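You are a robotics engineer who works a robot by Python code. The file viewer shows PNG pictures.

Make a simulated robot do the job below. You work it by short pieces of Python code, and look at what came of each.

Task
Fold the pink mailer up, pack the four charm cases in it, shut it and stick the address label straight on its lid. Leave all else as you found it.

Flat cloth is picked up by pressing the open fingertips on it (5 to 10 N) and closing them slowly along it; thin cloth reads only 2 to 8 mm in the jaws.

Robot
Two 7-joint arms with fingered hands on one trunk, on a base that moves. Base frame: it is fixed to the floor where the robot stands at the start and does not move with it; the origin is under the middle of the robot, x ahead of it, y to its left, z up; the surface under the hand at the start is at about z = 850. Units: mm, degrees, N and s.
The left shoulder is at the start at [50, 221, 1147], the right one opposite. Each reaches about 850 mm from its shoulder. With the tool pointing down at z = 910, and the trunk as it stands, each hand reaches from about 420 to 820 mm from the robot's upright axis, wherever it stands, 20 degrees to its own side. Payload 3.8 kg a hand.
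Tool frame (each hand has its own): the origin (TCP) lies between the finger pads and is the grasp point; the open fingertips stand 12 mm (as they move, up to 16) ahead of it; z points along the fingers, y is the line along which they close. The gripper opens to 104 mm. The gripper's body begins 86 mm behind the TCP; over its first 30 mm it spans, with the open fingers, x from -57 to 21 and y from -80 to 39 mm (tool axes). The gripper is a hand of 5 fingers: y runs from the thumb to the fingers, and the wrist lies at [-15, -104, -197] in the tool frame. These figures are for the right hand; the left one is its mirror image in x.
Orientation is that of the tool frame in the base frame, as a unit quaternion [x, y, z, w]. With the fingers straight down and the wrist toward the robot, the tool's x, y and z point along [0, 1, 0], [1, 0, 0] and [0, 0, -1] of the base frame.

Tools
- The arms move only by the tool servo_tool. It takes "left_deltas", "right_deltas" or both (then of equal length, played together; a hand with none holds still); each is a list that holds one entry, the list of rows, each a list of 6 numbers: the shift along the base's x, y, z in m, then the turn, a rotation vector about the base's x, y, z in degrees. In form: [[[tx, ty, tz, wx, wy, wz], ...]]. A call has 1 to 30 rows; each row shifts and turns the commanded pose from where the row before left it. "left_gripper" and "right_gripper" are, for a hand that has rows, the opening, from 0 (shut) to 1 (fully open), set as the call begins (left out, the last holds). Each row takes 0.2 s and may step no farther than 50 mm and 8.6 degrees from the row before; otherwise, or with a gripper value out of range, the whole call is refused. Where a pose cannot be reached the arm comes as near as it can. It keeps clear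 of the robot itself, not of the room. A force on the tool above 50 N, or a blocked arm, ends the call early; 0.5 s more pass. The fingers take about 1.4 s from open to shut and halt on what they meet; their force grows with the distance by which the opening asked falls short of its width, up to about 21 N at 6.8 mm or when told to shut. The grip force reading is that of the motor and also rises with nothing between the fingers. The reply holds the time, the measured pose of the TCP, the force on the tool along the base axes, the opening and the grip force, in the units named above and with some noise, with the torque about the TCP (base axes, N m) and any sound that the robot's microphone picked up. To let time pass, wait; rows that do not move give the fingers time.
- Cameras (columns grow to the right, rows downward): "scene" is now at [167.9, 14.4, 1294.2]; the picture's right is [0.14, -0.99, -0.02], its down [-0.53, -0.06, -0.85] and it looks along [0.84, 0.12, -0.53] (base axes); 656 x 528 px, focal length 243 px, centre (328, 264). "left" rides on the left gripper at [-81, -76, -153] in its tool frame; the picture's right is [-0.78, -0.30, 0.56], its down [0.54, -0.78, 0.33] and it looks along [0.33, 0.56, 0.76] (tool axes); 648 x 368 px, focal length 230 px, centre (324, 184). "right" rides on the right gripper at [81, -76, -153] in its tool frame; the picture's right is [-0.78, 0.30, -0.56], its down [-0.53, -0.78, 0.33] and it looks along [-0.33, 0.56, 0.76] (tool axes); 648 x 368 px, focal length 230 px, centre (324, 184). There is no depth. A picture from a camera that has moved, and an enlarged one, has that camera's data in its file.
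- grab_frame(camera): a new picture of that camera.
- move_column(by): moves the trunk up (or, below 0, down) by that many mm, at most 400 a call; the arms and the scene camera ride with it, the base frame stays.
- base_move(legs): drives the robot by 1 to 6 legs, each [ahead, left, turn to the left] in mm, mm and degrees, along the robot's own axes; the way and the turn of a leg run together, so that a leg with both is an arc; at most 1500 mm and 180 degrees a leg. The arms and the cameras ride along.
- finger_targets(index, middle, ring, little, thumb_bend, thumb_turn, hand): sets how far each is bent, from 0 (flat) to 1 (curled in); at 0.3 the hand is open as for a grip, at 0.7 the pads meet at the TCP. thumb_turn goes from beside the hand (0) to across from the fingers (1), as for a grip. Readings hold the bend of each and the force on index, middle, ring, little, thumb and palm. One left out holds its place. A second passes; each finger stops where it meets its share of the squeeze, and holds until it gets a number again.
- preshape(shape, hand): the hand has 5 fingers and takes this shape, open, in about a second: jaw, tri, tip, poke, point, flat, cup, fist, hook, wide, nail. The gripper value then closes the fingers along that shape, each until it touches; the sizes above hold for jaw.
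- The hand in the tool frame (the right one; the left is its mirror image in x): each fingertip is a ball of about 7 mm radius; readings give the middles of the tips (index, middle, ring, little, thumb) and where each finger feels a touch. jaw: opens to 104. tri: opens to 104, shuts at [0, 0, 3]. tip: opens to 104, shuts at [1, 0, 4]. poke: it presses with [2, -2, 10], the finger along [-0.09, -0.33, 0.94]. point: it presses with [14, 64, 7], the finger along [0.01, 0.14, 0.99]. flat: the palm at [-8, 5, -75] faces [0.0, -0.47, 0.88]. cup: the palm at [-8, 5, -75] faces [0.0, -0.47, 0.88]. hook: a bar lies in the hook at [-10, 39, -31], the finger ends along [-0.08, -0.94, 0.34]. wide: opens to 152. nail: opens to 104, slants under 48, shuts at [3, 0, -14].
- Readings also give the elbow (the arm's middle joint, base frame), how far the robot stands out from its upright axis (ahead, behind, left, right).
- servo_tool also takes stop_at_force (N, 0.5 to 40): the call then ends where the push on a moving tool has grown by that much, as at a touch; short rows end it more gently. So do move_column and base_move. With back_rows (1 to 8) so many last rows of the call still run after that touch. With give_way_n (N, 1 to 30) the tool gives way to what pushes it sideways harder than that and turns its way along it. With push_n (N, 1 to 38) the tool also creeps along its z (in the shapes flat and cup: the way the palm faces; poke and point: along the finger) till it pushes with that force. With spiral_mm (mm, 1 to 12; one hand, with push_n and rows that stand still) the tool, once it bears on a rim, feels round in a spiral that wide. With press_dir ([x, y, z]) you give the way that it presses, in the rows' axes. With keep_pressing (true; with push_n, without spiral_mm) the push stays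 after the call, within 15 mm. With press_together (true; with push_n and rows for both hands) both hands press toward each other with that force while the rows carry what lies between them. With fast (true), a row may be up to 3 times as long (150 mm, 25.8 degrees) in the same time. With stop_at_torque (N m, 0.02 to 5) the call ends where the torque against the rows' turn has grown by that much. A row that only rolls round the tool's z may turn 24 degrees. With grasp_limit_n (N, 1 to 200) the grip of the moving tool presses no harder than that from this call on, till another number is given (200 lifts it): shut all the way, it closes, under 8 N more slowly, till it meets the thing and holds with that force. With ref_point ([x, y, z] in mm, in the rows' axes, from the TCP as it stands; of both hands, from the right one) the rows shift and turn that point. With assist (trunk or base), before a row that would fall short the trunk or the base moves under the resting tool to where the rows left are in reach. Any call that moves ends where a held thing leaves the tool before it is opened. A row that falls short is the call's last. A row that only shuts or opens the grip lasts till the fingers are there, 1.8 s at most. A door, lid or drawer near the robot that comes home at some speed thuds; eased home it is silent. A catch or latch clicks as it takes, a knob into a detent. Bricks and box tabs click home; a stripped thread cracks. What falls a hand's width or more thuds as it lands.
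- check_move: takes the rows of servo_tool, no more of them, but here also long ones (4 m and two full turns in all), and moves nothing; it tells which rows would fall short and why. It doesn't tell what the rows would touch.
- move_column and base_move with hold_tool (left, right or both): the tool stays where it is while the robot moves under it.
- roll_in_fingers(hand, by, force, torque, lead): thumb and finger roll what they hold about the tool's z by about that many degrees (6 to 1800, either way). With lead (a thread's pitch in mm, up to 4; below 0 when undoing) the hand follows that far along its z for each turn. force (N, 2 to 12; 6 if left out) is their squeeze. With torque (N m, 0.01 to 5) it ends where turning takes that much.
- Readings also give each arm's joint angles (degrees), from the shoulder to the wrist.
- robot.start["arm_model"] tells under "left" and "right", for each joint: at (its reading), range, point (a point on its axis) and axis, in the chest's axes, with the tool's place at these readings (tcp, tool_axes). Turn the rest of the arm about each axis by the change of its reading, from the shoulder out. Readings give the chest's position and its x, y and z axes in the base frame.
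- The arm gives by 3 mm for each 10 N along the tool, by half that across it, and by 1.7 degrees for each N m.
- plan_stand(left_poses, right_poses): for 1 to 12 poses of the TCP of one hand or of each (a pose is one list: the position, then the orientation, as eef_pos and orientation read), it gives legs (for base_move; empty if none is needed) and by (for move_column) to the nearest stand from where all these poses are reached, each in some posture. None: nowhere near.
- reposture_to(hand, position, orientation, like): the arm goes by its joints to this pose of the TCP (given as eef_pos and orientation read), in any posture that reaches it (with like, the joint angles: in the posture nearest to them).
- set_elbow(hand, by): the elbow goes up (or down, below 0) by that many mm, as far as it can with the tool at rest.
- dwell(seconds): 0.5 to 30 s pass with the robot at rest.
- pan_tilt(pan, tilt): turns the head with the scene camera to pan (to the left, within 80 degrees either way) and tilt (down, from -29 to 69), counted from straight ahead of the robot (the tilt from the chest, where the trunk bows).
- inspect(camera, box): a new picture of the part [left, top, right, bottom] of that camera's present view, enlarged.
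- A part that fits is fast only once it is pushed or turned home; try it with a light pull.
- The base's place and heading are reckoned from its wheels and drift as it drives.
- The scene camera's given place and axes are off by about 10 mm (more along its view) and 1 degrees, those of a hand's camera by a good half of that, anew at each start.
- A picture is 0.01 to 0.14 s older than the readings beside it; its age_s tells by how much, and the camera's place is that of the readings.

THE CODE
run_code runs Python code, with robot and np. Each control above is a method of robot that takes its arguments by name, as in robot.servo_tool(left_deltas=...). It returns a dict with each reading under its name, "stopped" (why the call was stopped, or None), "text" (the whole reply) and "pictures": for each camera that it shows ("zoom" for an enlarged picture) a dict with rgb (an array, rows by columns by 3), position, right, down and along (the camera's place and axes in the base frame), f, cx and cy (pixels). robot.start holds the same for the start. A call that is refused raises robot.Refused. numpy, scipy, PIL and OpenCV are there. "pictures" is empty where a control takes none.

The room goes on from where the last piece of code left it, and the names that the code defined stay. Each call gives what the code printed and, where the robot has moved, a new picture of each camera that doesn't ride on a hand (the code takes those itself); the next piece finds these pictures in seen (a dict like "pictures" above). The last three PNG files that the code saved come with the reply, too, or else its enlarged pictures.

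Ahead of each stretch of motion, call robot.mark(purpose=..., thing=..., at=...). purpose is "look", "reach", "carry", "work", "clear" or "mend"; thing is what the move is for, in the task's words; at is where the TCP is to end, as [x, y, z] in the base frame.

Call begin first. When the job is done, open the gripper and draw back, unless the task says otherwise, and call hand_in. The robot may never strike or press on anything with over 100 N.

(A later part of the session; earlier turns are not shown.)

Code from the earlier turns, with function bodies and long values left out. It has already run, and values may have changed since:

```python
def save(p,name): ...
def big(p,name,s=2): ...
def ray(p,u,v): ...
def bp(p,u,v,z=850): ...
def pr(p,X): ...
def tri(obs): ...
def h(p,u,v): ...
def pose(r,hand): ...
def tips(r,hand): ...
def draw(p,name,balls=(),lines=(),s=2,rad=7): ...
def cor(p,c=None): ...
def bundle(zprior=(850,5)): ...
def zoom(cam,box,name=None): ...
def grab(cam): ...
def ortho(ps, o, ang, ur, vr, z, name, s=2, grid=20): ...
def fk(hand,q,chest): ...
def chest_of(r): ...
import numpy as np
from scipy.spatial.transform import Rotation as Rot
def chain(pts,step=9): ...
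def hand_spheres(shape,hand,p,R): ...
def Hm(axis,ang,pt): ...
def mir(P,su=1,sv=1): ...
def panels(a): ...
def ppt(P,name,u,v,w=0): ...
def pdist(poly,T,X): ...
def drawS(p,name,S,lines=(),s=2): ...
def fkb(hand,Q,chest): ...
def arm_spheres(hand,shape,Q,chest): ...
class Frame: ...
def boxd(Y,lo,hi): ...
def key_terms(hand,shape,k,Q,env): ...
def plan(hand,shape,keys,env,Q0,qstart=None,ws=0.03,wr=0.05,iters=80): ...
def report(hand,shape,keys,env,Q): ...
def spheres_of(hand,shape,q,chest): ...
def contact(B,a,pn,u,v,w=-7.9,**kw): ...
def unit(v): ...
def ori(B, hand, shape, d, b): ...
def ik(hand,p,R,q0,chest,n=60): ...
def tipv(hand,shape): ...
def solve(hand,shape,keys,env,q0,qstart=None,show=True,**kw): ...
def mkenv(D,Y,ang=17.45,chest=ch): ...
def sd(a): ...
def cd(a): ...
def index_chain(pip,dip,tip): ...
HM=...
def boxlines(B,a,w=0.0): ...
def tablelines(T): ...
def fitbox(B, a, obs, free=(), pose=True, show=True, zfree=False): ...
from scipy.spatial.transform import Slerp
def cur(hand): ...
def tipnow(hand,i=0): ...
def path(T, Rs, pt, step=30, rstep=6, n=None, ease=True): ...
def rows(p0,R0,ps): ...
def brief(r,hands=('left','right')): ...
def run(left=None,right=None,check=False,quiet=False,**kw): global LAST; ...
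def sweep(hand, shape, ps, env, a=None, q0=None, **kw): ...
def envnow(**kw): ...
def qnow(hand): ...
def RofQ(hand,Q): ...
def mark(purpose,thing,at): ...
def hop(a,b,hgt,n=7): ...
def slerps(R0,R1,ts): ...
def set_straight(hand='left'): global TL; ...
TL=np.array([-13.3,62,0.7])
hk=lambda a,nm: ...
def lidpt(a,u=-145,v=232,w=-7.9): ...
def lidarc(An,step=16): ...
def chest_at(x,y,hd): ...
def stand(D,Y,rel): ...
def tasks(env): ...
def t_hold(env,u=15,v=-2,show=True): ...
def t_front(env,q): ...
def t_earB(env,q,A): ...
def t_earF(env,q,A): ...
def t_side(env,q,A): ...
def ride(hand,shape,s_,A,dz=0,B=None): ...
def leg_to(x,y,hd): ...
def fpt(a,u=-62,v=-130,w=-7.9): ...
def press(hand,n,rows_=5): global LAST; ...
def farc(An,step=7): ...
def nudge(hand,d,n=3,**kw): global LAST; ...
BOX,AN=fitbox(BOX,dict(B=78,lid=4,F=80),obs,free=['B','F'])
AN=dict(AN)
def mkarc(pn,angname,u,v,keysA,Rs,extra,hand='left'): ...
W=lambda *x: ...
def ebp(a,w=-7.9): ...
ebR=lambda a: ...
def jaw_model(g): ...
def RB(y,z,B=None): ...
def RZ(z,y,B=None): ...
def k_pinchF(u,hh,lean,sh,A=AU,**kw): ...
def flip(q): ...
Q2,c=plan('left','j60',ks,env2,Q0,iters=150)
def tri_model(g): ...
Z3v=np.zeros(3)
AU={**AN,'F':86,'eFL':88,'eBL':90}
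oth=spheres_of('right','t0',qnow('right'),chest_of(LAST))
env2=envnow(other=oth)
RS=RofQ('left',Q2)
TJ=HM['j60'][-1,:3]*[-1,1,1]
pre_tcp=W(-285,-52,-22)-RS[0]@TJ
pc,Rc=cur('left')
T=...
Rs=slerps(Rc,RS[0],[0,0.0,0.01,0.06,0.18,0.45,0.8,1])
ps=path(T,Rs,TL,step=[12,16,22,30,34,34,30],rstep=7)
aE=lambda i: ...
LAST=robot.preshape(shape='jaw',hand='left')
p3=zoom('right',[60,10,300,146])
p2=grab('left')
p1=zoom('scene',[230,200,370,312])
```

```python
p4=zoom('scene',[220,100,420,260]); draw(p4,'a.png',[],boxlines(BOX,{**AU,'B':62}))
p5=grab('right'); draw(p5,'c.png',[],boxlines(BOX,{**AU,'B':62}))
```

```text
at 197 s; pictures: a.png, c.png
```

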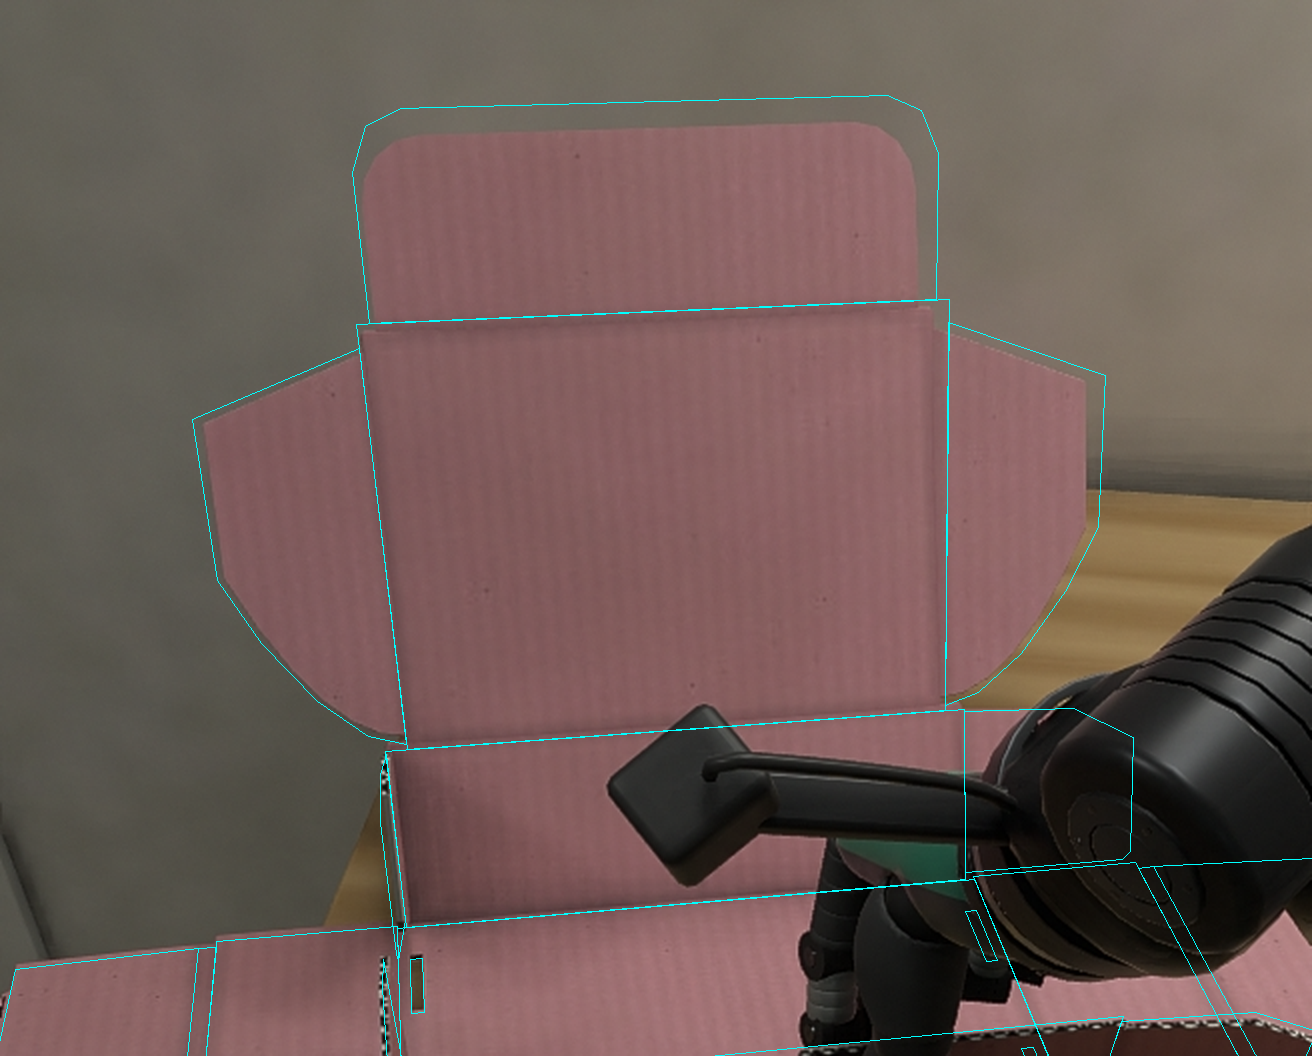

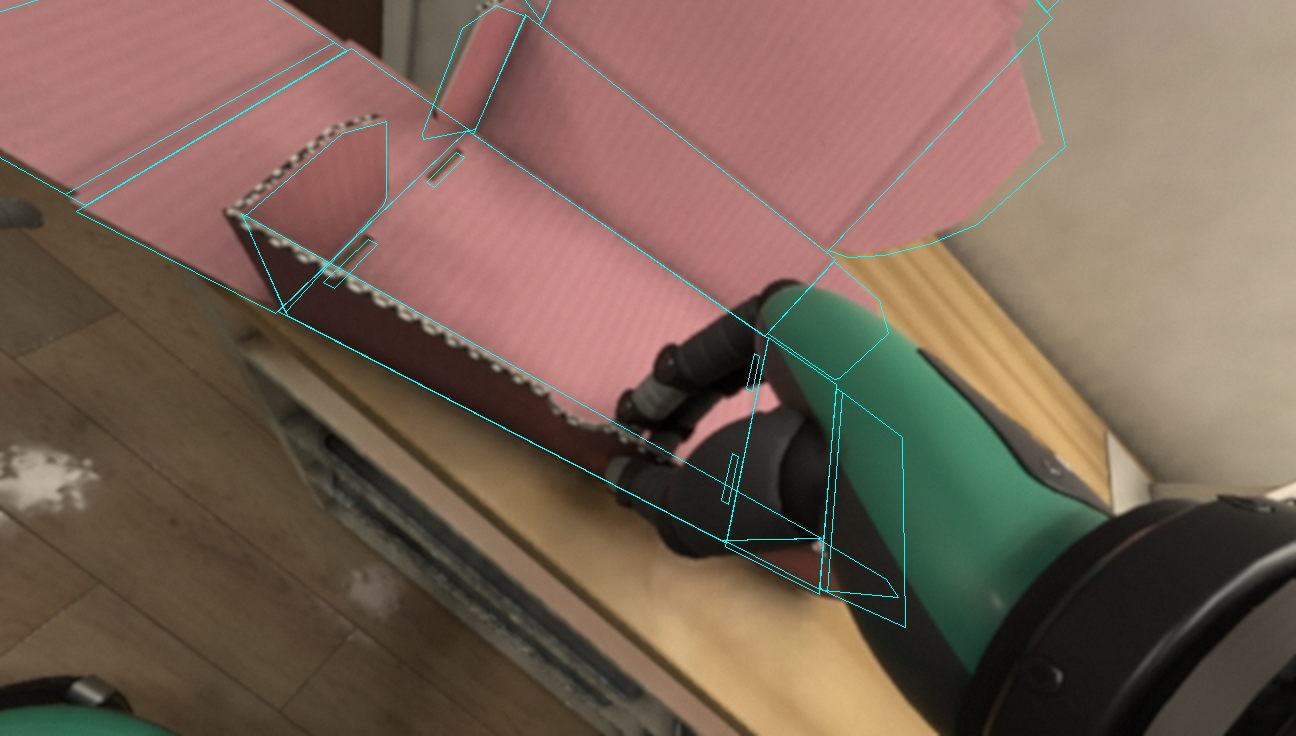

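```python
obs=[(p4,203,425,'fL',-164,260,0),(p4,1085,381,'fR',164,260,0),(p4,930,306,'lid',104.5,287.5,0),(p4,361,331,'lid',-104.5,287.5,0),(p4,387,744,'B',-112.5,142,0),
 (p5,1041,141,'fR',164,260,0),(p3,620,56,'sL',-185,75.5,.85),(p3,908,347,'base',-111.5,54,.85),(p3,928,358,'base',-107,54,.85),(p3,845,439,'base',-107,24,.85),(p3,688,593,'base',-107,-24,.85),
 (p1,217,399,'sL',-185,75.5,.85),(p1,176,838,'sL',-185,-75.5,0),(p1,460,620,'F',-112.5,-143,0),(p3,290,518,'F',-112.5,-143,0),(p3,710,259,'eFL',-182,-126,0),(p1,454,430,'eFL',-182,-126,0),(p3,849,262,'eBL',-181,78,0),(p2,681,306,'iL',-259,-69,0),(p2,674,442,'iL',-259,69,0)]
B_,A_=fitbox(BOX,{**AU,'B':56},obs,free=['B','lid','F','eFL','eBL'])
BOX=B_; AN=A_
oth=spheres_of('right','t0',qnow('right'),chest_of(LAST)); env2=envnow(other=oth)
for sh,z_,y_ in (('j60',(.85,.4,-.1),(0,.3,1)),('j30',(.85,.4,-.1),(0,.3,1)),('j100',(.85,.2,-.2),(0,.8,.6))):
    ks=[contact(BOX,{**AN,'B':b},'fL',-150,235,name='B%d'%b,ramp=0.05,wR=0.04,shape=sh,R=RZ(z_,y_),margin=8) for b in (AN['B'],72,91)]
    QM=solve('left',sh,ks,env2,qnow('left'),qstart=qnow('left'))
```

```text
box [432.3 575.2 850.9] 21.01 {'B': 54.0, 'lid': 7.7, 'F': 83.3, 'eFL': 88.7, 'eBL': 91.5} res [1.6 0.4 0.5 1.  1.8 0.7 2.2 0.8 1.4 1.3 1.5 1.4 1.6 1.  1.7 0.4 1.1 0.  2.3 3.1]
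left j60 cost 114.4
B53      [58, 29, -43, 42, -12, 52, 115] tip [-150, 165, 133] z [0.98, 0.09, -0.16] y [0.03, 0.78, 0.63] fL:-5 eBL:38 lid:38
B72      [62, 44, -59, 59, -6, 49, 121] tip [-150, 119, 155] z [0.95, -0.05, -0.29] y [0.22, 0.78, 0.59] fL:-4 lid:38 eBL:57
B91      [17, 25, -11, 95, -16, 21, 73] tip [-150, 66, 161] z [0.78, 0.6, -0.17] y [-0.13, 0.43, 0.89] fL:-6 iL:19 eBL:33
left j30 cost 62.9
B53      [65, 29, -57, 35, 6, 56, 89] tip [-150, 165, 133] z [0.94, 0.25, -0.24] y [0.07, 0.56, 0.83] fL:-7 lid:38 iL:50
B72      [74, 41, -76, 49, 10, 56, 102] tip [-150, 119, 155] z [0.94, 0.01, -0.34] y [0.26, 0.62, 0.74] fL:-3 lid:38 tuck:65
B91      [67, 49, -70, 64, 9, 55, 95] tip [-150, 67, 161] z [0.94, 0.0, -0.34] y [0.29, 0.51, 0.81] fL:-1 lid:38 tuck:65
left j100 cost 133.4
B53      [33, 27, -27, 78, 35, 15, 28] tip [-150, 165, 133] z [0.66, 0.69, -0.29] y [-0.18, 0.52, 0.84] fL:-6 iL:8 B:14
B72      [34, 42, -38, 88, 47, 19, 33] tip [-150, 119, 155] z [0.78, 0.57, -0.26] y [-0.13, 0.56, 0.82] fL:-5 eBL:19 iL:32
B91      [30, 52, -40, 98, 51, 21, 32] tip [-150, 67, 161] z [0.81, 0.51, -0.29] y [-0.04, 0.55, 0.84] fL:-5 eFL:31 eBL:31
at 197 s; pictures: none, as the robot has not moved
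```

```python
for sh,z_,tl_ in (('j60',(.95,.25,0),0),('j60',(.95,.25,0),30),('j40',(.9,.35,-.1),25)):
    ks=[contact(BOX,{**AN,'B':b},'fL',-151,240,name='B%d'%b,ramp=0.05,wR=0.08,shape=sh,R=RZ(z_,(0,sd(b+8+tl_),-cd(b+8+tl_))),margin=8) for b in (AN['B'],72,91)]
    QM=solve('left',sh,ks,env2,qnow('left'))
```

```text
left j60 cost 184.3
B53      [79, 55, -79, 88, 57, -16, 102] tip [-151, 167, 138] z [0.89, 0.25, -0.38] y [-0.28, 0.96, -0.05] fL:-7 lid:39 eBL:55
B72      [77, 62, -77, 101, 38, -18, 112] tip [-151, 120, 160] z [0.86, 0.26, -0.44] y [-0.23, 0.97, 0.1] fL:-8 lid:39 tuck:62
B91      [77, 70, -77, 108, 76, -13, 72] tip [-151, 66, 166] z [0.88, 0.1, -0.47] y [-0.05, 0.99, 0.12] fL:-6 lid:39 tuck:62
left j60 cost 37.9
B53      [80, 46, -95, 62, 36, 36, 139] tip [-151, 167, 138] z [1.0, 0.0, 0.07] y [-0.0, 1.0, -0.01] fL:-4 lid:39 eBL:60
B72      [81, 51, -96, 68, 35, 44, 124] tip [-151, 120, 160] z [0.99, -0.1, -0.04] y [0.11, 0.96, 0.26] fL:-3 lid:39 tuck:62
B91      [80, 57, -96, 76, 34, 48, 106] tip [-151, 66, 166] z [0.98, -0.12, -0.16] y [0.19, 0.84, 0.51] fL:-2 lid:39 tuck:62
left j40 cost 106.8
B53      [56, 48, -51, 87, 48, -18, 98] tip [-151, 167, 138] z [0.91, 0.32, -0.27] y [-0.34, 0.94, -0.03] fL:-8 lid:39 eBL:62
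B72      [44, 51, -39, 97, 56, -15, 80] tip [-151, 120, 160] z [0.93, 0.27, -0.25] y [-0.25, 0.96, 0.11] fL:-7 lid:39 tuck:62
B91      [58, 63, -66, 95, 40, 21, 93] tip [-151, 66, 166] z [0.97, 0.13, -0.19] y [-0.04, 0.9, 0.44] fL:-4 lid:39 tuck:62
at 197 s; pictures: none, as the robot has not moved
```

```python
def fpt_(b,u=-149,s=240): return BOX.w(ppt(panels({**AN,'B':b}),'fL',u,s,0))
def fR_(b):
    t=np.interp(b,[54,90],[8,8]); return RZ((1,0.03,-0.05),(0,sd(b+7.7+t),-cd(b+7.7+t)))
pc,Rc=cur('left'); print(BOX.l(pc))
R1=fR_(54)
T=[pc,W(-305,-25,30),W(-280,70,115),fpt_(54,-205),fpt_(54)]
ps1=path(T,slerps(Rc,R1,[0,0.25,0.7,1,1]),Z3v,step=[32,36,36,18],rstep=7.5)
qs=sweep('left','j55',ps1,env2,a=AN)
Bs=[54,63,72,81,89]
ps2=path([fpt_(b) for b in Bs],[fR_(b) for b in Bs],Z3v,step=14)
qs=sweep('left','j10',ps2,env2,a=lambda i:{**AN,'B':54+35*(i+1)/len(ps2)},q0=qs[-1],ignore=('fL',))
run(left=ps1+ps2,check=True)
```

```text
[-290.9  -55.2  -64.7]
left sweep 21 [('-ikerr', (-8.6, 16)), ('fL', (20.5, 20)), ('iL', (24.0, 4)), ('lid', (42.8, 20)), ('tuck', (58.5, 20)), ('B', (82.6, 20))] q end [103, 40, -124, 59, 34, 30, 171]
left sweep 9 [('-ikerr', (-0.0, 8)), ('lid', (31.7, 7)), ('tuck', (51.5, 7)), ('B', (72.0, 6)), ('eBL', (72.8, 6)), ('iL', (89.4, 8))] q end [61, 57, -66, 87, 24, 23, 123]
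rows 30 max step {'left': (np.float64(29.3), np.float64(7.2))}
['every row is in reach']
at 197 s; pictures: scene
```

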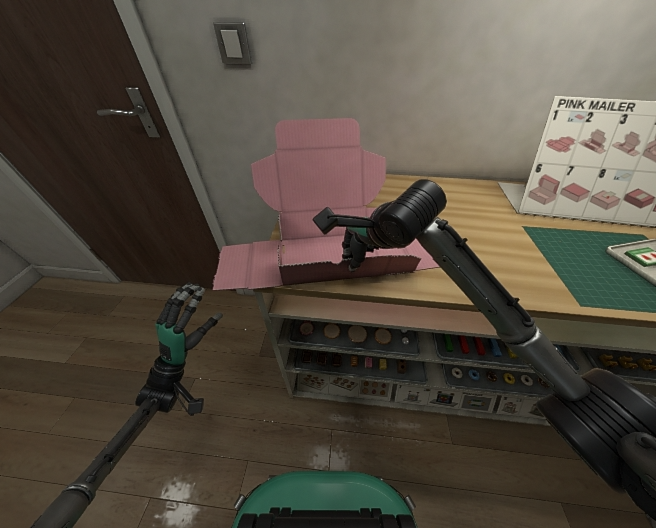

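```python
def fR_(b):
    t=np.interp(b,[54,90],[32,24]); return RZ((1,0.0,-0.05),(0,sd(b+7.7+t),-cd(b+7.7+t)))
R1=fR_(54)
ps1=path(T,slerps(Rc,R1,[0,0.25,0.7,1,1]),Z3v,step=[32,36,36,18],rstep=7.5)
qs=sweep('left','j60',ps1,env2,a=AN)
mark('mend','back wall of the mailer',fpt_(54))
run(left=ps1,left_gripper=0.6)
p2=grab('left'); draw(p2,'b.png',tips(LAST,'left'),boxlines(BOX,AN))
```

```text
left sweep 18 [('-ikerr', (-0.0, 17)), ('fL', (15.6, 17)), ('iL', (23.4, 0)), ('lid', (39.3, 17)), ('tuck', (47.6, 17)), ('eBL', (72.7, 17))] q end [72, 38, -70, 51, -3, 35, 158]
t 201.6 stopped None [('right_touch', [[5.7, -0.8, 4.0], [-8.0, 0.1, 3.0], None, None, [1.0, -2.1, 2.1]])]
  left tip(box) [-142.9  198.3  151.8] F [-0.6, -0.2, 0.1] ff [0.0, 0.0, 0.0, 0.0, 0.1, 0.0] w 62.4 q [73, 39, -72, 52, -1, 35, 156]
  right tip(box) [ 26.5 -72.1  47.5] F [-1.3, -0.2, 9.5] ff [9.9, 9.5, 0.0, 0.0, 20.0, 0.0] w 0.7 q [45, 23, -39, 112, 25, -91, 40]
  extra: ['right_still pressing with: 10', 'right_touch: [[5.7, -0.8, 4.0], [-8.0, 0.1, 3.0], -, -, [1.0, -2.1, 2.1]]', "left joints allow a turn about the tool's z of: [20.0, -10.0]"]
at 202 s; pictures: scene, b.png
```

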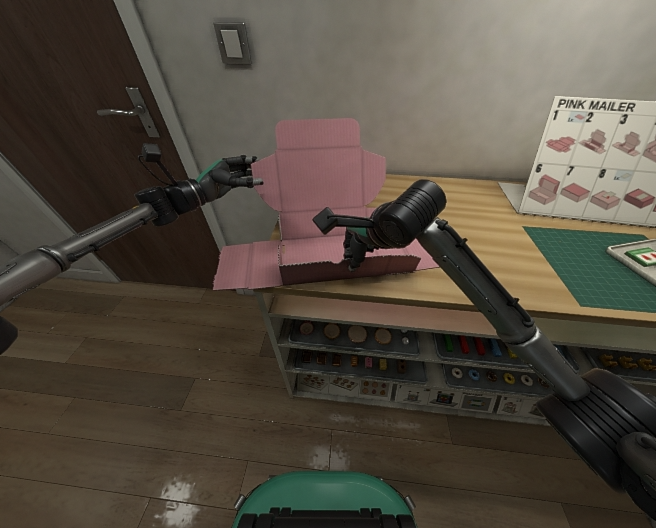

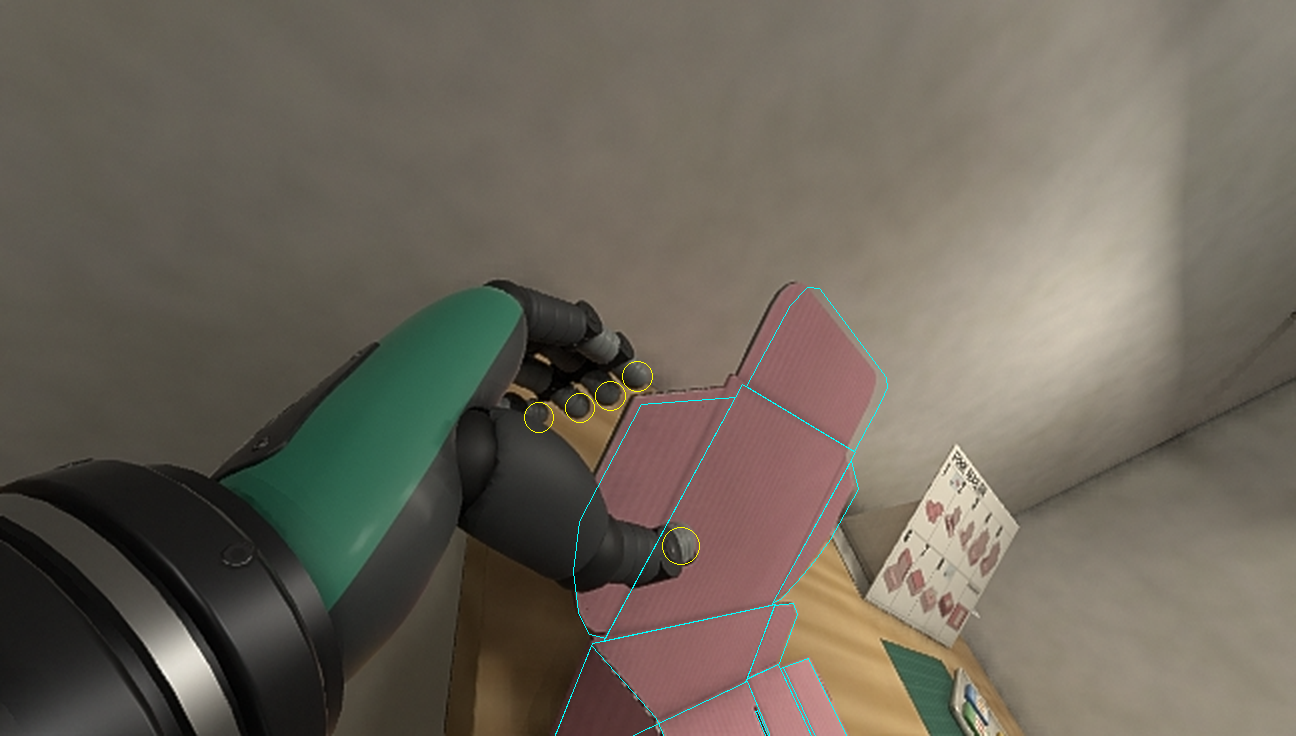

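```python
Bs=[63,72,81,90]
ps2=path([cur('left')[0]]+[fpt_(b,-149,237) for b in Bs],[cur('left')[1]]+[fR_(b) for b in Bs],Z3v,step=13)
mark('mend','back wall of the mailer',ps2[-1][0])
run(left=ps2,left_gripper=0.25)
p5=zoom('right',[60,0,340,159]); draw(p5,'c.png',[],boxlines(BOX,{**AN,'B':88}))
p2=grab('left'); draw(p2,'b.png',tips(LAST,'left'),boxlines(BOX,{**AN,'B':88}))
```

```text
t 204.1 stopped None [('right_touch', [[7.8, 0.4, 3.7], [-10.7, 1.1, 3.2], None, None, [-0.2, -1.6, 2.1]])]
  left tip(box) [-146.2   75.6  177.8] F [0.7, -0.6, 0.3] ff [0.2, 0.1, 0.0, 0.0, 0.0, 0.0] w 26.6 q [49, 48, -48, 78, 6, 36, 119]
  right tip(box) [ 25.5 -72.1  46.6] F [-0.4, 0.3, 10.1] ff [10.8, 9.8, 0.0, 0.1, 20.5, 0.1] w 1.3 q [45, 23, -39, 112, 25, -91, 40]
  extra: ['right_still pressing with: 10', 'right_touch: [[7.8, 0.4, 3.7], [-10.7, 1.1, 3.2], -, -, [-0.2, -1.6, 2.1]]', "left joints allow a turn about the tool's z of: [50.0, -40.0]"]
at 204 s; pictures: scene, c.png, b.png
```

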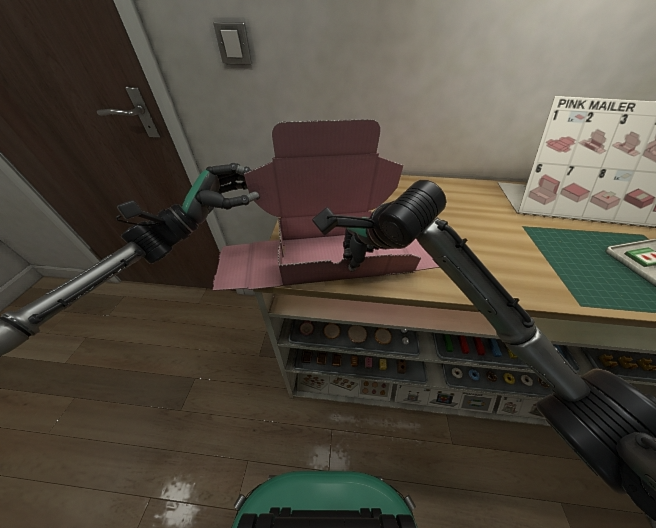

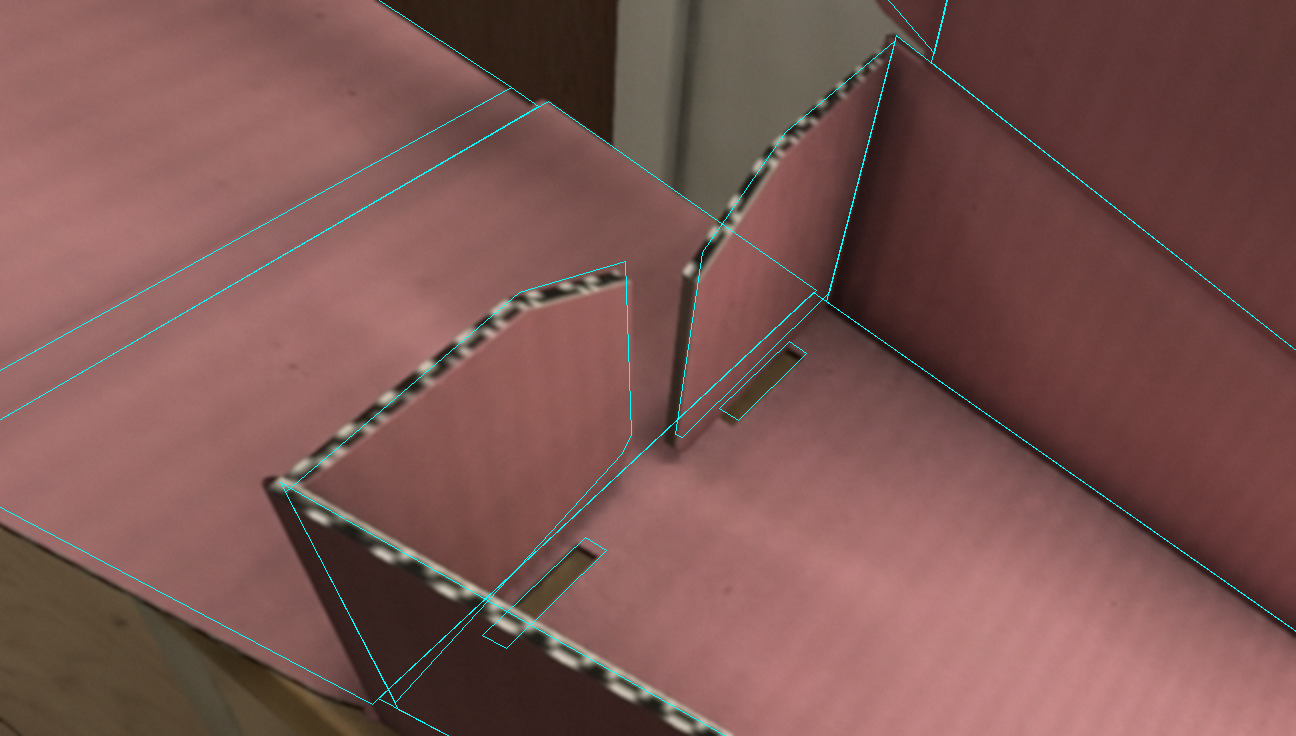

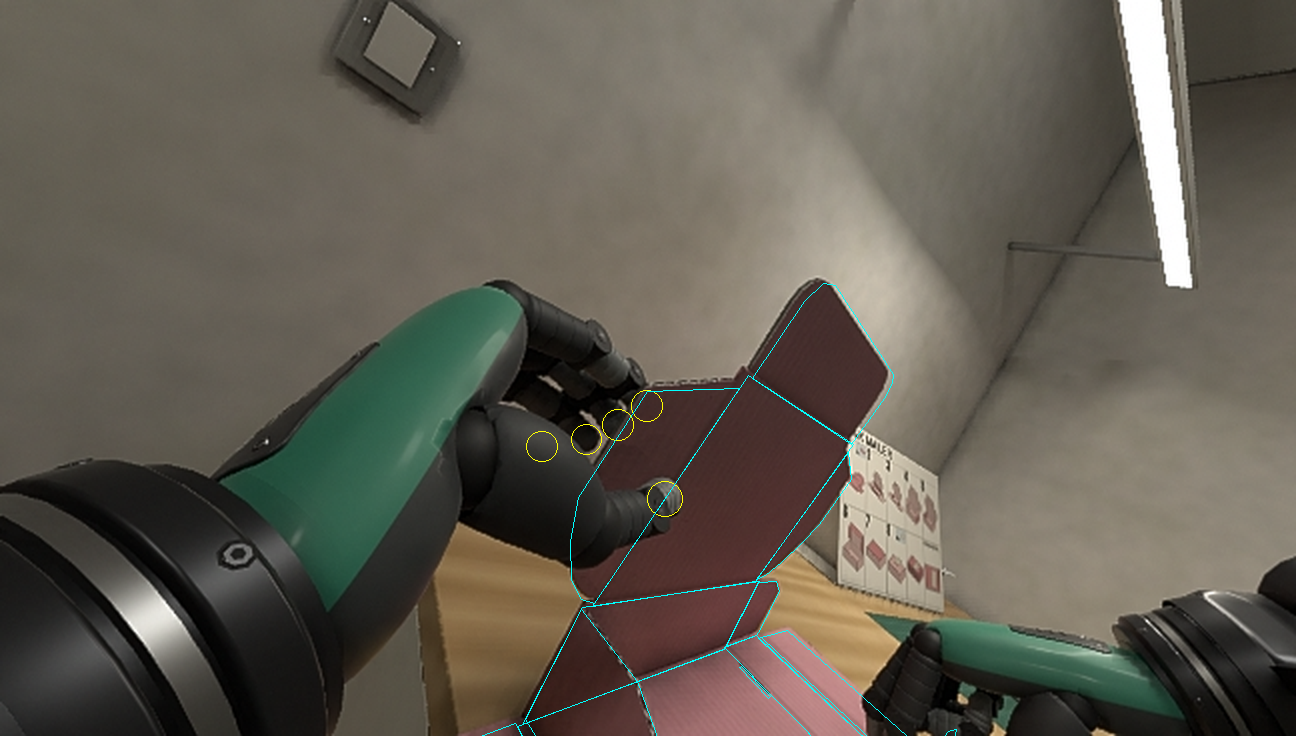

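```python
mark('work','front wall of the mailer',cur('right')[0]+BOX.R@[0,5,0])
nudge('right',(0,5,0),4,push_n=10,press_dir=[0,0,-1],keep_pressing=True)
ps3=path([cur('left')[0],fpt_(87,-149,237),fpt_(83,-150,237)],[cur('left')[1]]*3,Z3v,n=8)
mark('clear','lid flap of the mailer',ps3[-1][0])
run(left=ps3,left_gripper=0.6)
p5=zoom('right',[60,0,340,159]); draw(p5,'c.png',[],boxlines(BOX,{**AN,'B':78,'F':90}))
p2=grab('left'); draw(p2,'b.png',tips(LAST,'left'),boxlines(BOX,{**AN,'B':78,'F':90}))
p1=zoom('scene',[250,205,350,285]); draw(p1,'a.png',[],boxlines(BOX,{**AN,'B':78,'F':90}))
```

```text
t 205.3 stopped None [('right_touch', [[6.8, 1.5, 4.0], [-10.7, 0.2, 1.7], None, None, [-0.2, -1.4, 2.0]])]
  right tip(box) [ 26.1 -66.8  47.5] F [-1.7, 2.2, 9.5] ff [10.0, 9.2, 0.1, 0.1, 20.4, 0.1] w 1.2 q [45, 22, -39, 111, 25, -90, 40]
  extra: ['right_still pressing with: 10', 'right_touch: [[6.8, 1.5, 4.0], [-10.7, 0.2, 1.7], -, -, [-0.2, -1.4, 2.0]]', "right joints allow a turn about the tool's z of: [40.0, -200.0]"]
t 207.2 stopped None [('right_touch', [[6.4, 0.9, 4.1], [-9.4, 0.9, 2.3], None, None, [0.0, -2.4, 1.5]])]
  left tip(box) [-145.6  109.2  187. ] F [0.7, 0.9, 0.1] ff [0.1, 0.0, 0.0, 0.0, 0.0, 0.0] w 61.1 q [53, 45, -50, 71, 5, 39, 121]
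  right tip(box) [ 26.  -66.5  47.4] F [-1.4, 1.7, 9.1] ff [10.2, 9.5, 0.1, 0.0, 20.8, 0.0] w 1.1 q [45, 22, -39, 111, 25, -90, 40]
  extra: ['right_still pressing with: 10', 'right_touch: [[6.4, 0.9, 4.1], [-9.4, 0.9, 2.3], -, -, [0.0, -2.4, 1.5]]', "left joints allow a turn about the tool's z of: [40.0, -40.0]"]
at 207 s; pictures: scene, c.png, b.png, a.png
```

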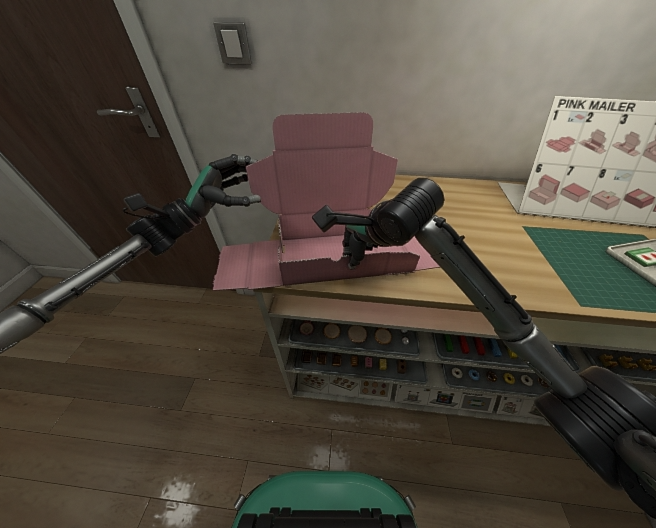

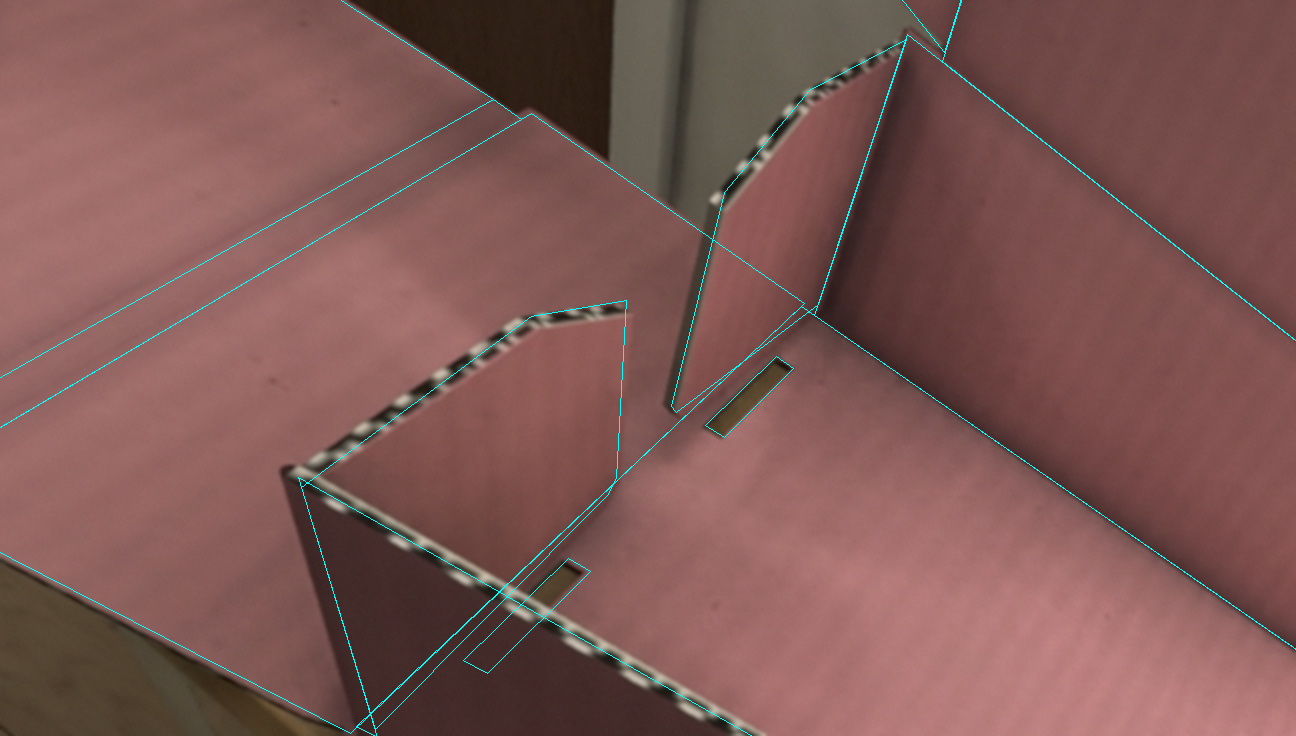

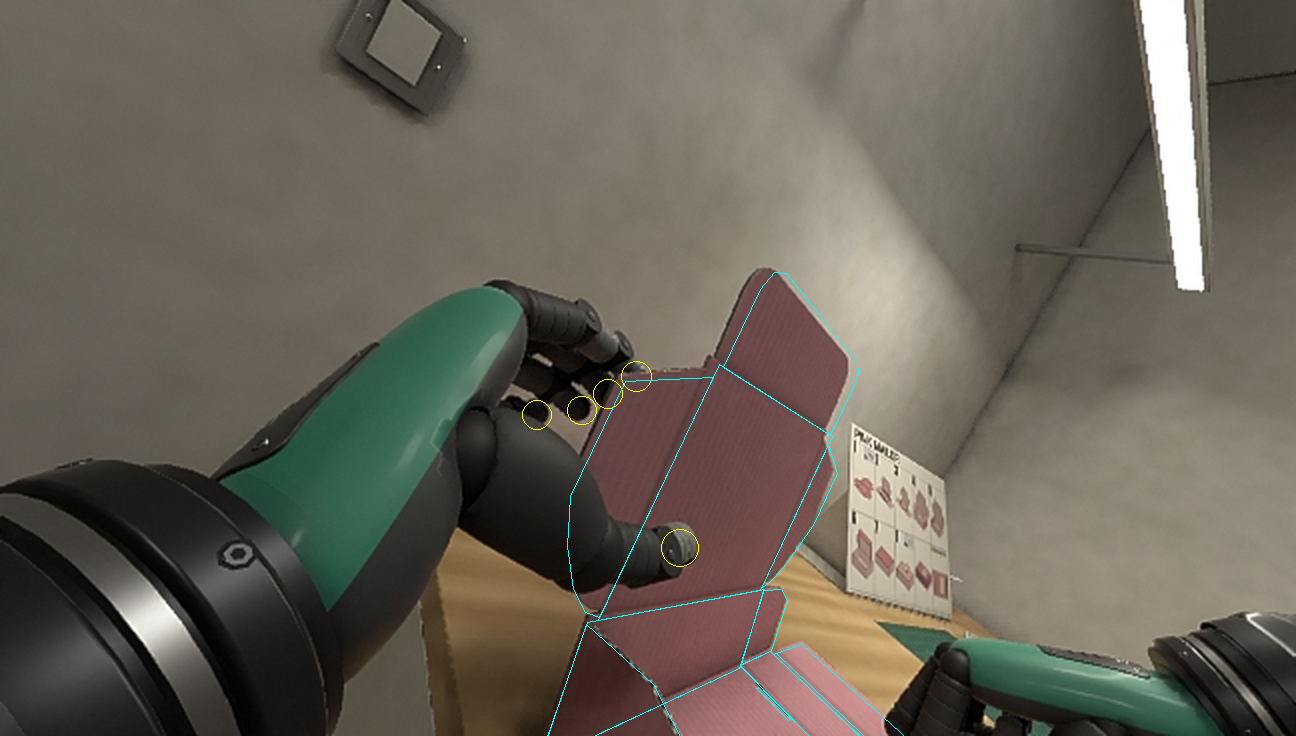

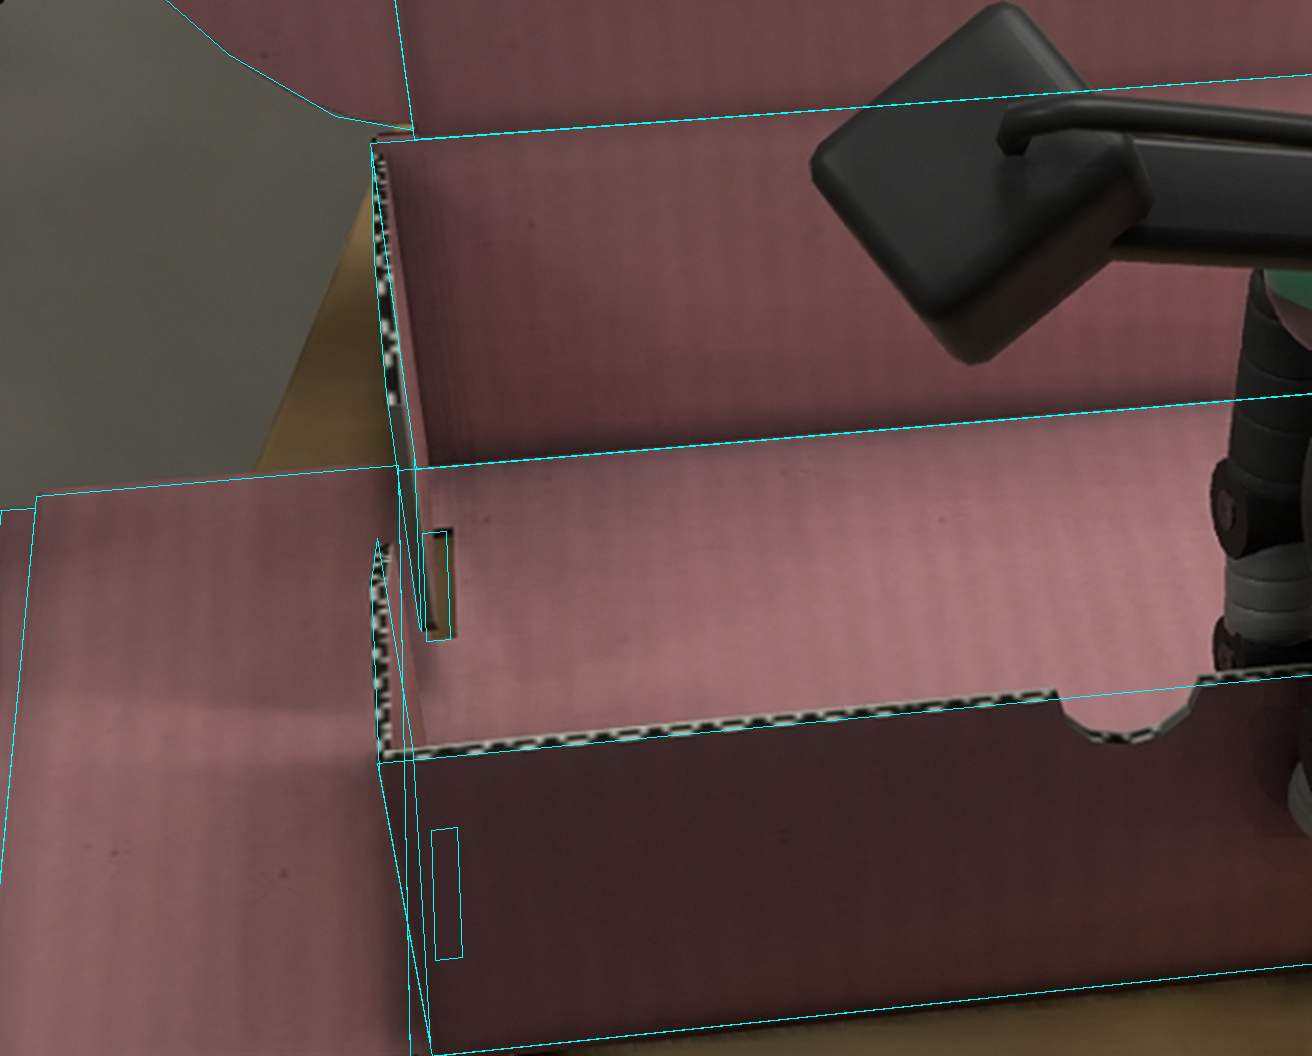

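```python
ps3=path([cur('left')[0],fpt_(80,-151,235),fpt_(76.5,-152,234)],[cur('left')[1]]*3,Z3v,n=7)
mark('clear','lid flap of the mailer',ps3[-1][0])
run(left=ps3)
p5=zoom('right',[60,0,340,159]); draw(p5,'c.png',[],boxlines(BOX,{**AN,'B':72,'F':90}))
p2=zoom('left',[220,110,480,258]); draw(p2,'b.png',tips(LAST,'left'),boxlines(BOX,{**AN,'B':72,'F':90}))
```

```text
t 208.9 stopped None [('right_touch', [[6.6, 0.4, 4.8], [-10.5, 0.2, 1.4], None, None, [-1.0, -2.1, 2.2]])]
  left tip(box) [-148.3  128.9  181.6] F [0.9, -0.4, -1.0] ff [0.0, 0.0, 0.0, 0.0, 0.0, 0.1] w 61.1 q [56, 42, -52, 64, 4, 42, 122]
  right tip(box) [ 25.8 -66.4  47.6] F [-0.5, 0.8, 9.7] ff [9.7, 9.8, 0.1, 0.0, 20.4, 0.0] w 0.5 q [45, 22, -39, 111, 25, -90, 40]
  extra: ['right_still pressing with: 10', 'right_touch: [[6.6, 0.4, 4.8], [-10.5, 0.2, 1.4], -, -, [-1.0, -2.1, 2.2]]', "left joints allow a turn about the tool's z of: [30.0, -40.0]"]
at 209 s; pictures: scene, c.png, b.png
```

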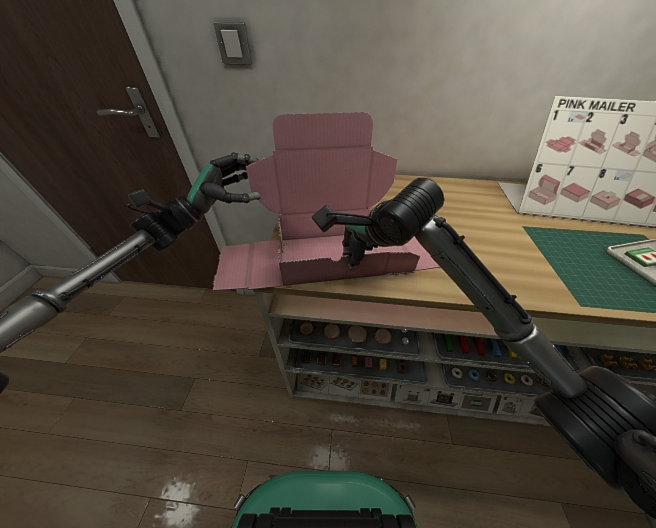

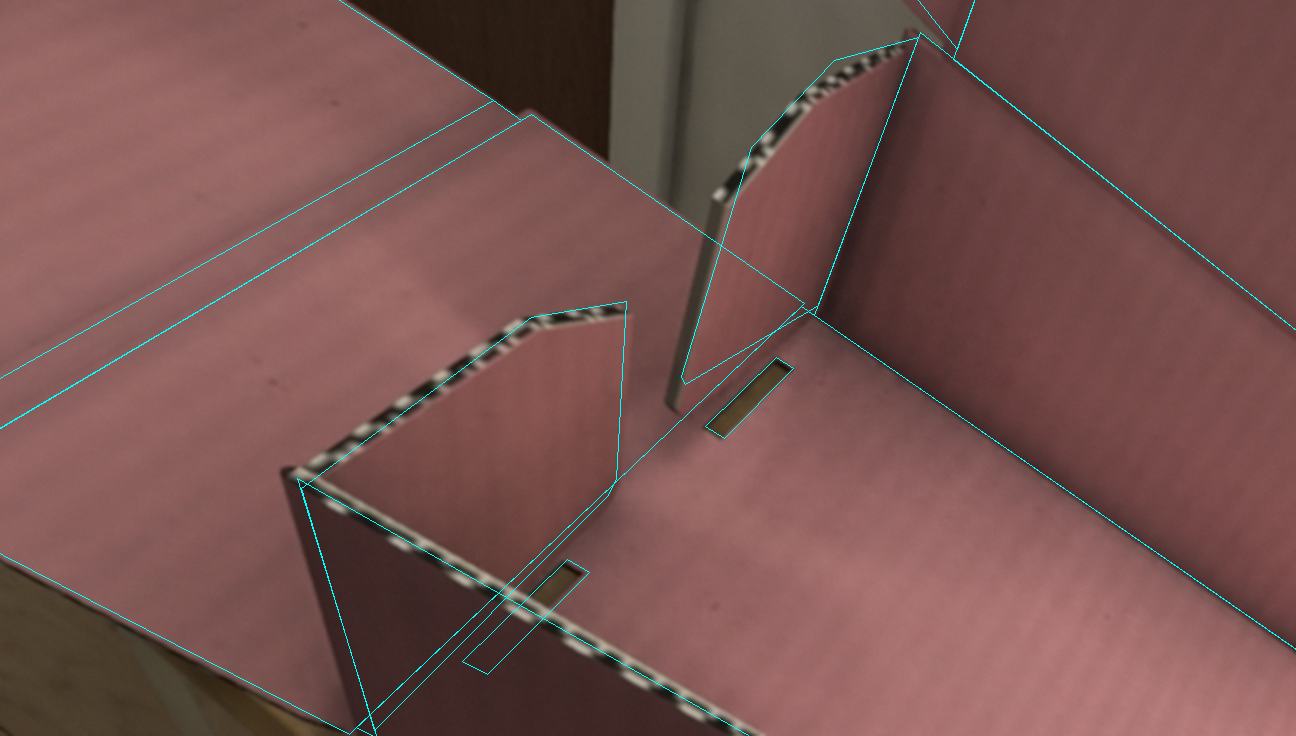

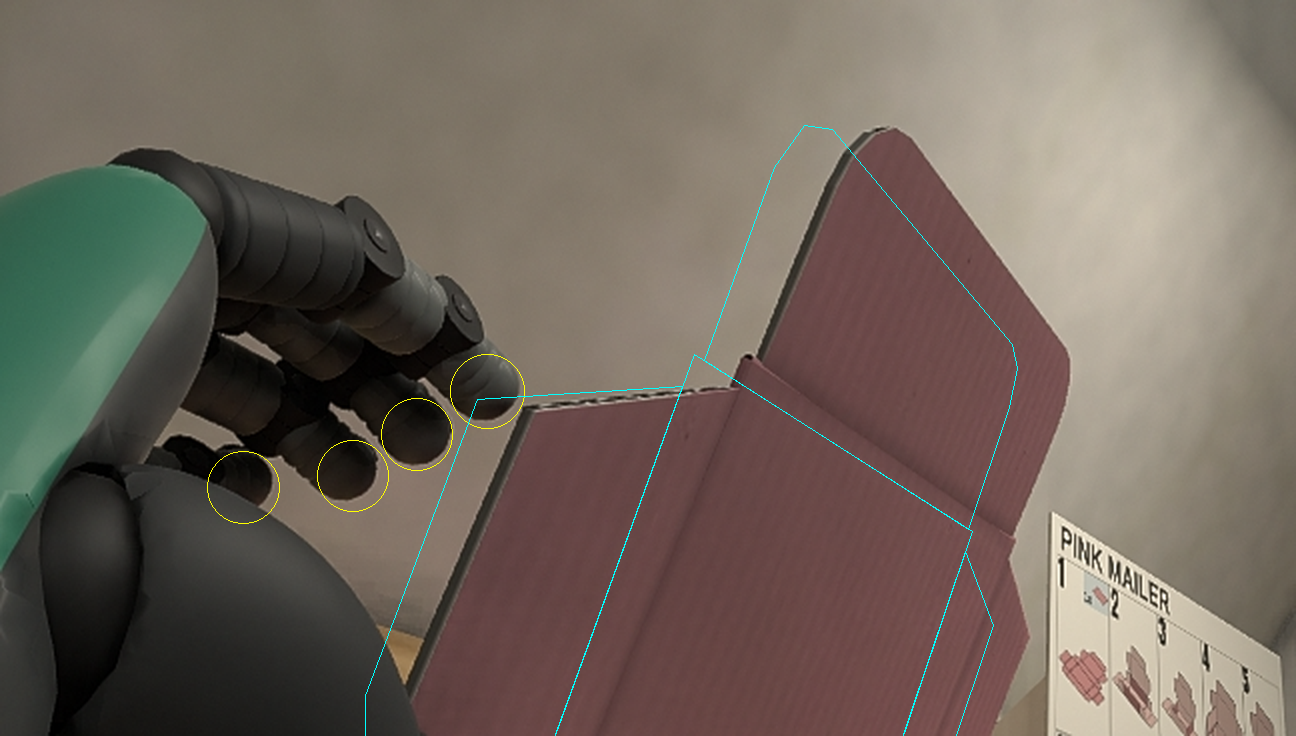

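```python
AN.update(B=77.5,F=90,eFL=90,eBL=91,lid=7)
oth=spheres_of('right','t0',qnow('right'),chest_of(LAST)); env2=envnow(other=oth)
SJ=((0,0,(.6,.75,.15)),(25,0,(.7,.65,.1)),(55,0,(.8,.5,0)),(90,0,(.88,.35,-.1)),(92,45,(.78,.2,-.55)),(92,90,(.47,.1,-.88)),(91,115,(.2,.05,-.97)))
VC=-30
ks=[contact(BOX,{**AN,'sL':s,'iL':i,'i1L':i/2},'iL',-243,VC,name='s%d i%d'%(s,i),ramp=0.02,wR=0.1,shape='j60',R=RZ(z,(0.8*sd(i),0,cd(i*0.6))),margin=8) for s,i,z in SJ]
QS=solve('left','j60',ks,env2,np.array([15,19,-13,52,4,81,25.]))
RS=RofQ('left',QS)
def spt(s,i,w=-7.9,u=-243,i1=None): return BOX.w(ppt(panels({**AN,'sL':s,'iL':i,'i1L':i/2 if i1 is None else i1}),'iL',u,VC,w))
pc,Rc=cur('left'); t0_=pc+Rc@TJ
T=[t0_,t0_+BOX.R@[-45,-3,0],W(-275,60,130),W(-300,-25,45),W(-282,-45,-16),spt(0,0,-17)]
ps=path(T,slerps(Rc,RS[0],[0,0.03,0.4,0.85,1,1]),TJ,step=[22,36,36,28,16],rstep=7.5)
qs=sweep('left','j60',ps,env2,a=AN)
KS=[0,25,55,90]; slS=Slerp(KS,Rot.from_matrix(RS[:4]))
Ss=[0,8,16,25,40,55,70,80]
ps2=path([spt(0,0,-17)]+[spt(s,0) for s in Ss],[RS[0]]+[slS(s).as_matrix() for s in Ss],TJ,step=16)
qs=sweep('left','j60',ps2,env2,a=AN,q0=qs[-1],ignore=('iL','sL','tL'))
run(left=ps+ps2,check=True)
```

```text
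left j60 cost 15.6
s0 i0    [23, 30, -39, 49, 26, 87, 19] tip [-243, -30, -8] z [0.64, 0.76, 0.13] y [-0.08, -0.1, 0.99] iL:0 tL:44 sL:51
s25 i0   [21, 40, -40, 65, 27, 78, 24] tip [-234, -30, 47] z [0.74, 0.67, 0.1] y [-0.07, -0.07, 0.99] iL:5 tL:44 sL:51
s55 i0   [23, 47, -39, 78, 22, 67, 33] tip [-195, -30, 100] z [0.85, 0.52, 0.0] y [0.0, -0.01, 1.0] iL:7 table:33 tL:44
s90 i0   [31, 47, -42, 84, 9, 56, 47] tip [-124, -30, 127] z [0.92, 0.35, -0.16] y [0.15, 0.03, 0.99] iL:6 sL:14 eFL:18
s92 i45  [51, 54, -52, 90, -26, 44, 81] tip [-79, -30, 116] z [0.75, 0.2, -0.63] y [0.64, -0.0, 0.77] iL:3 sL:8 eFL:9
s92 i90  [68, 49, -62, 91, -65, 52, 119] tip [-57, -30, 79] z [0.37, 0.1, -0.92] y [0.93, 0.0, 0.37] iL:2 sL:7 eFL:9
s91 i115 [67, 44, -58, 88, -76, 61, 127] tip [-60, -30, 57] z [0.23, 0.06, -0.97] y [0.97, 0.01, 0.23] iL:1 sL:12 eFL:14
left sweep 18 [('-ikerr', (-0.0, 17)), ('iL', (9.1, 16)), ('fL', (18.1, 0)), ('tL', (46.4, 17)), ('lid', (50.0, 0)), ('sL', (52.6, 17))] q end [23, 27, -35, 45, 21, 88, 21]
left sweep 14 [('-ikerr', (-0.0, 13)), ('table', (31.9, 9)), ('eFL', (36.8, 13)), ('eBL', (52.3, 13)), ('base', (54.5, 13)), ('F', (57.1, 13))] q end [30, 49, -43, 84, 16, 58, 41]
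rows 32 max step {'left': (np.float64(32.8), np.float64(7.0))}
['every row is in reach']
at 209 s; pictures: scene
```

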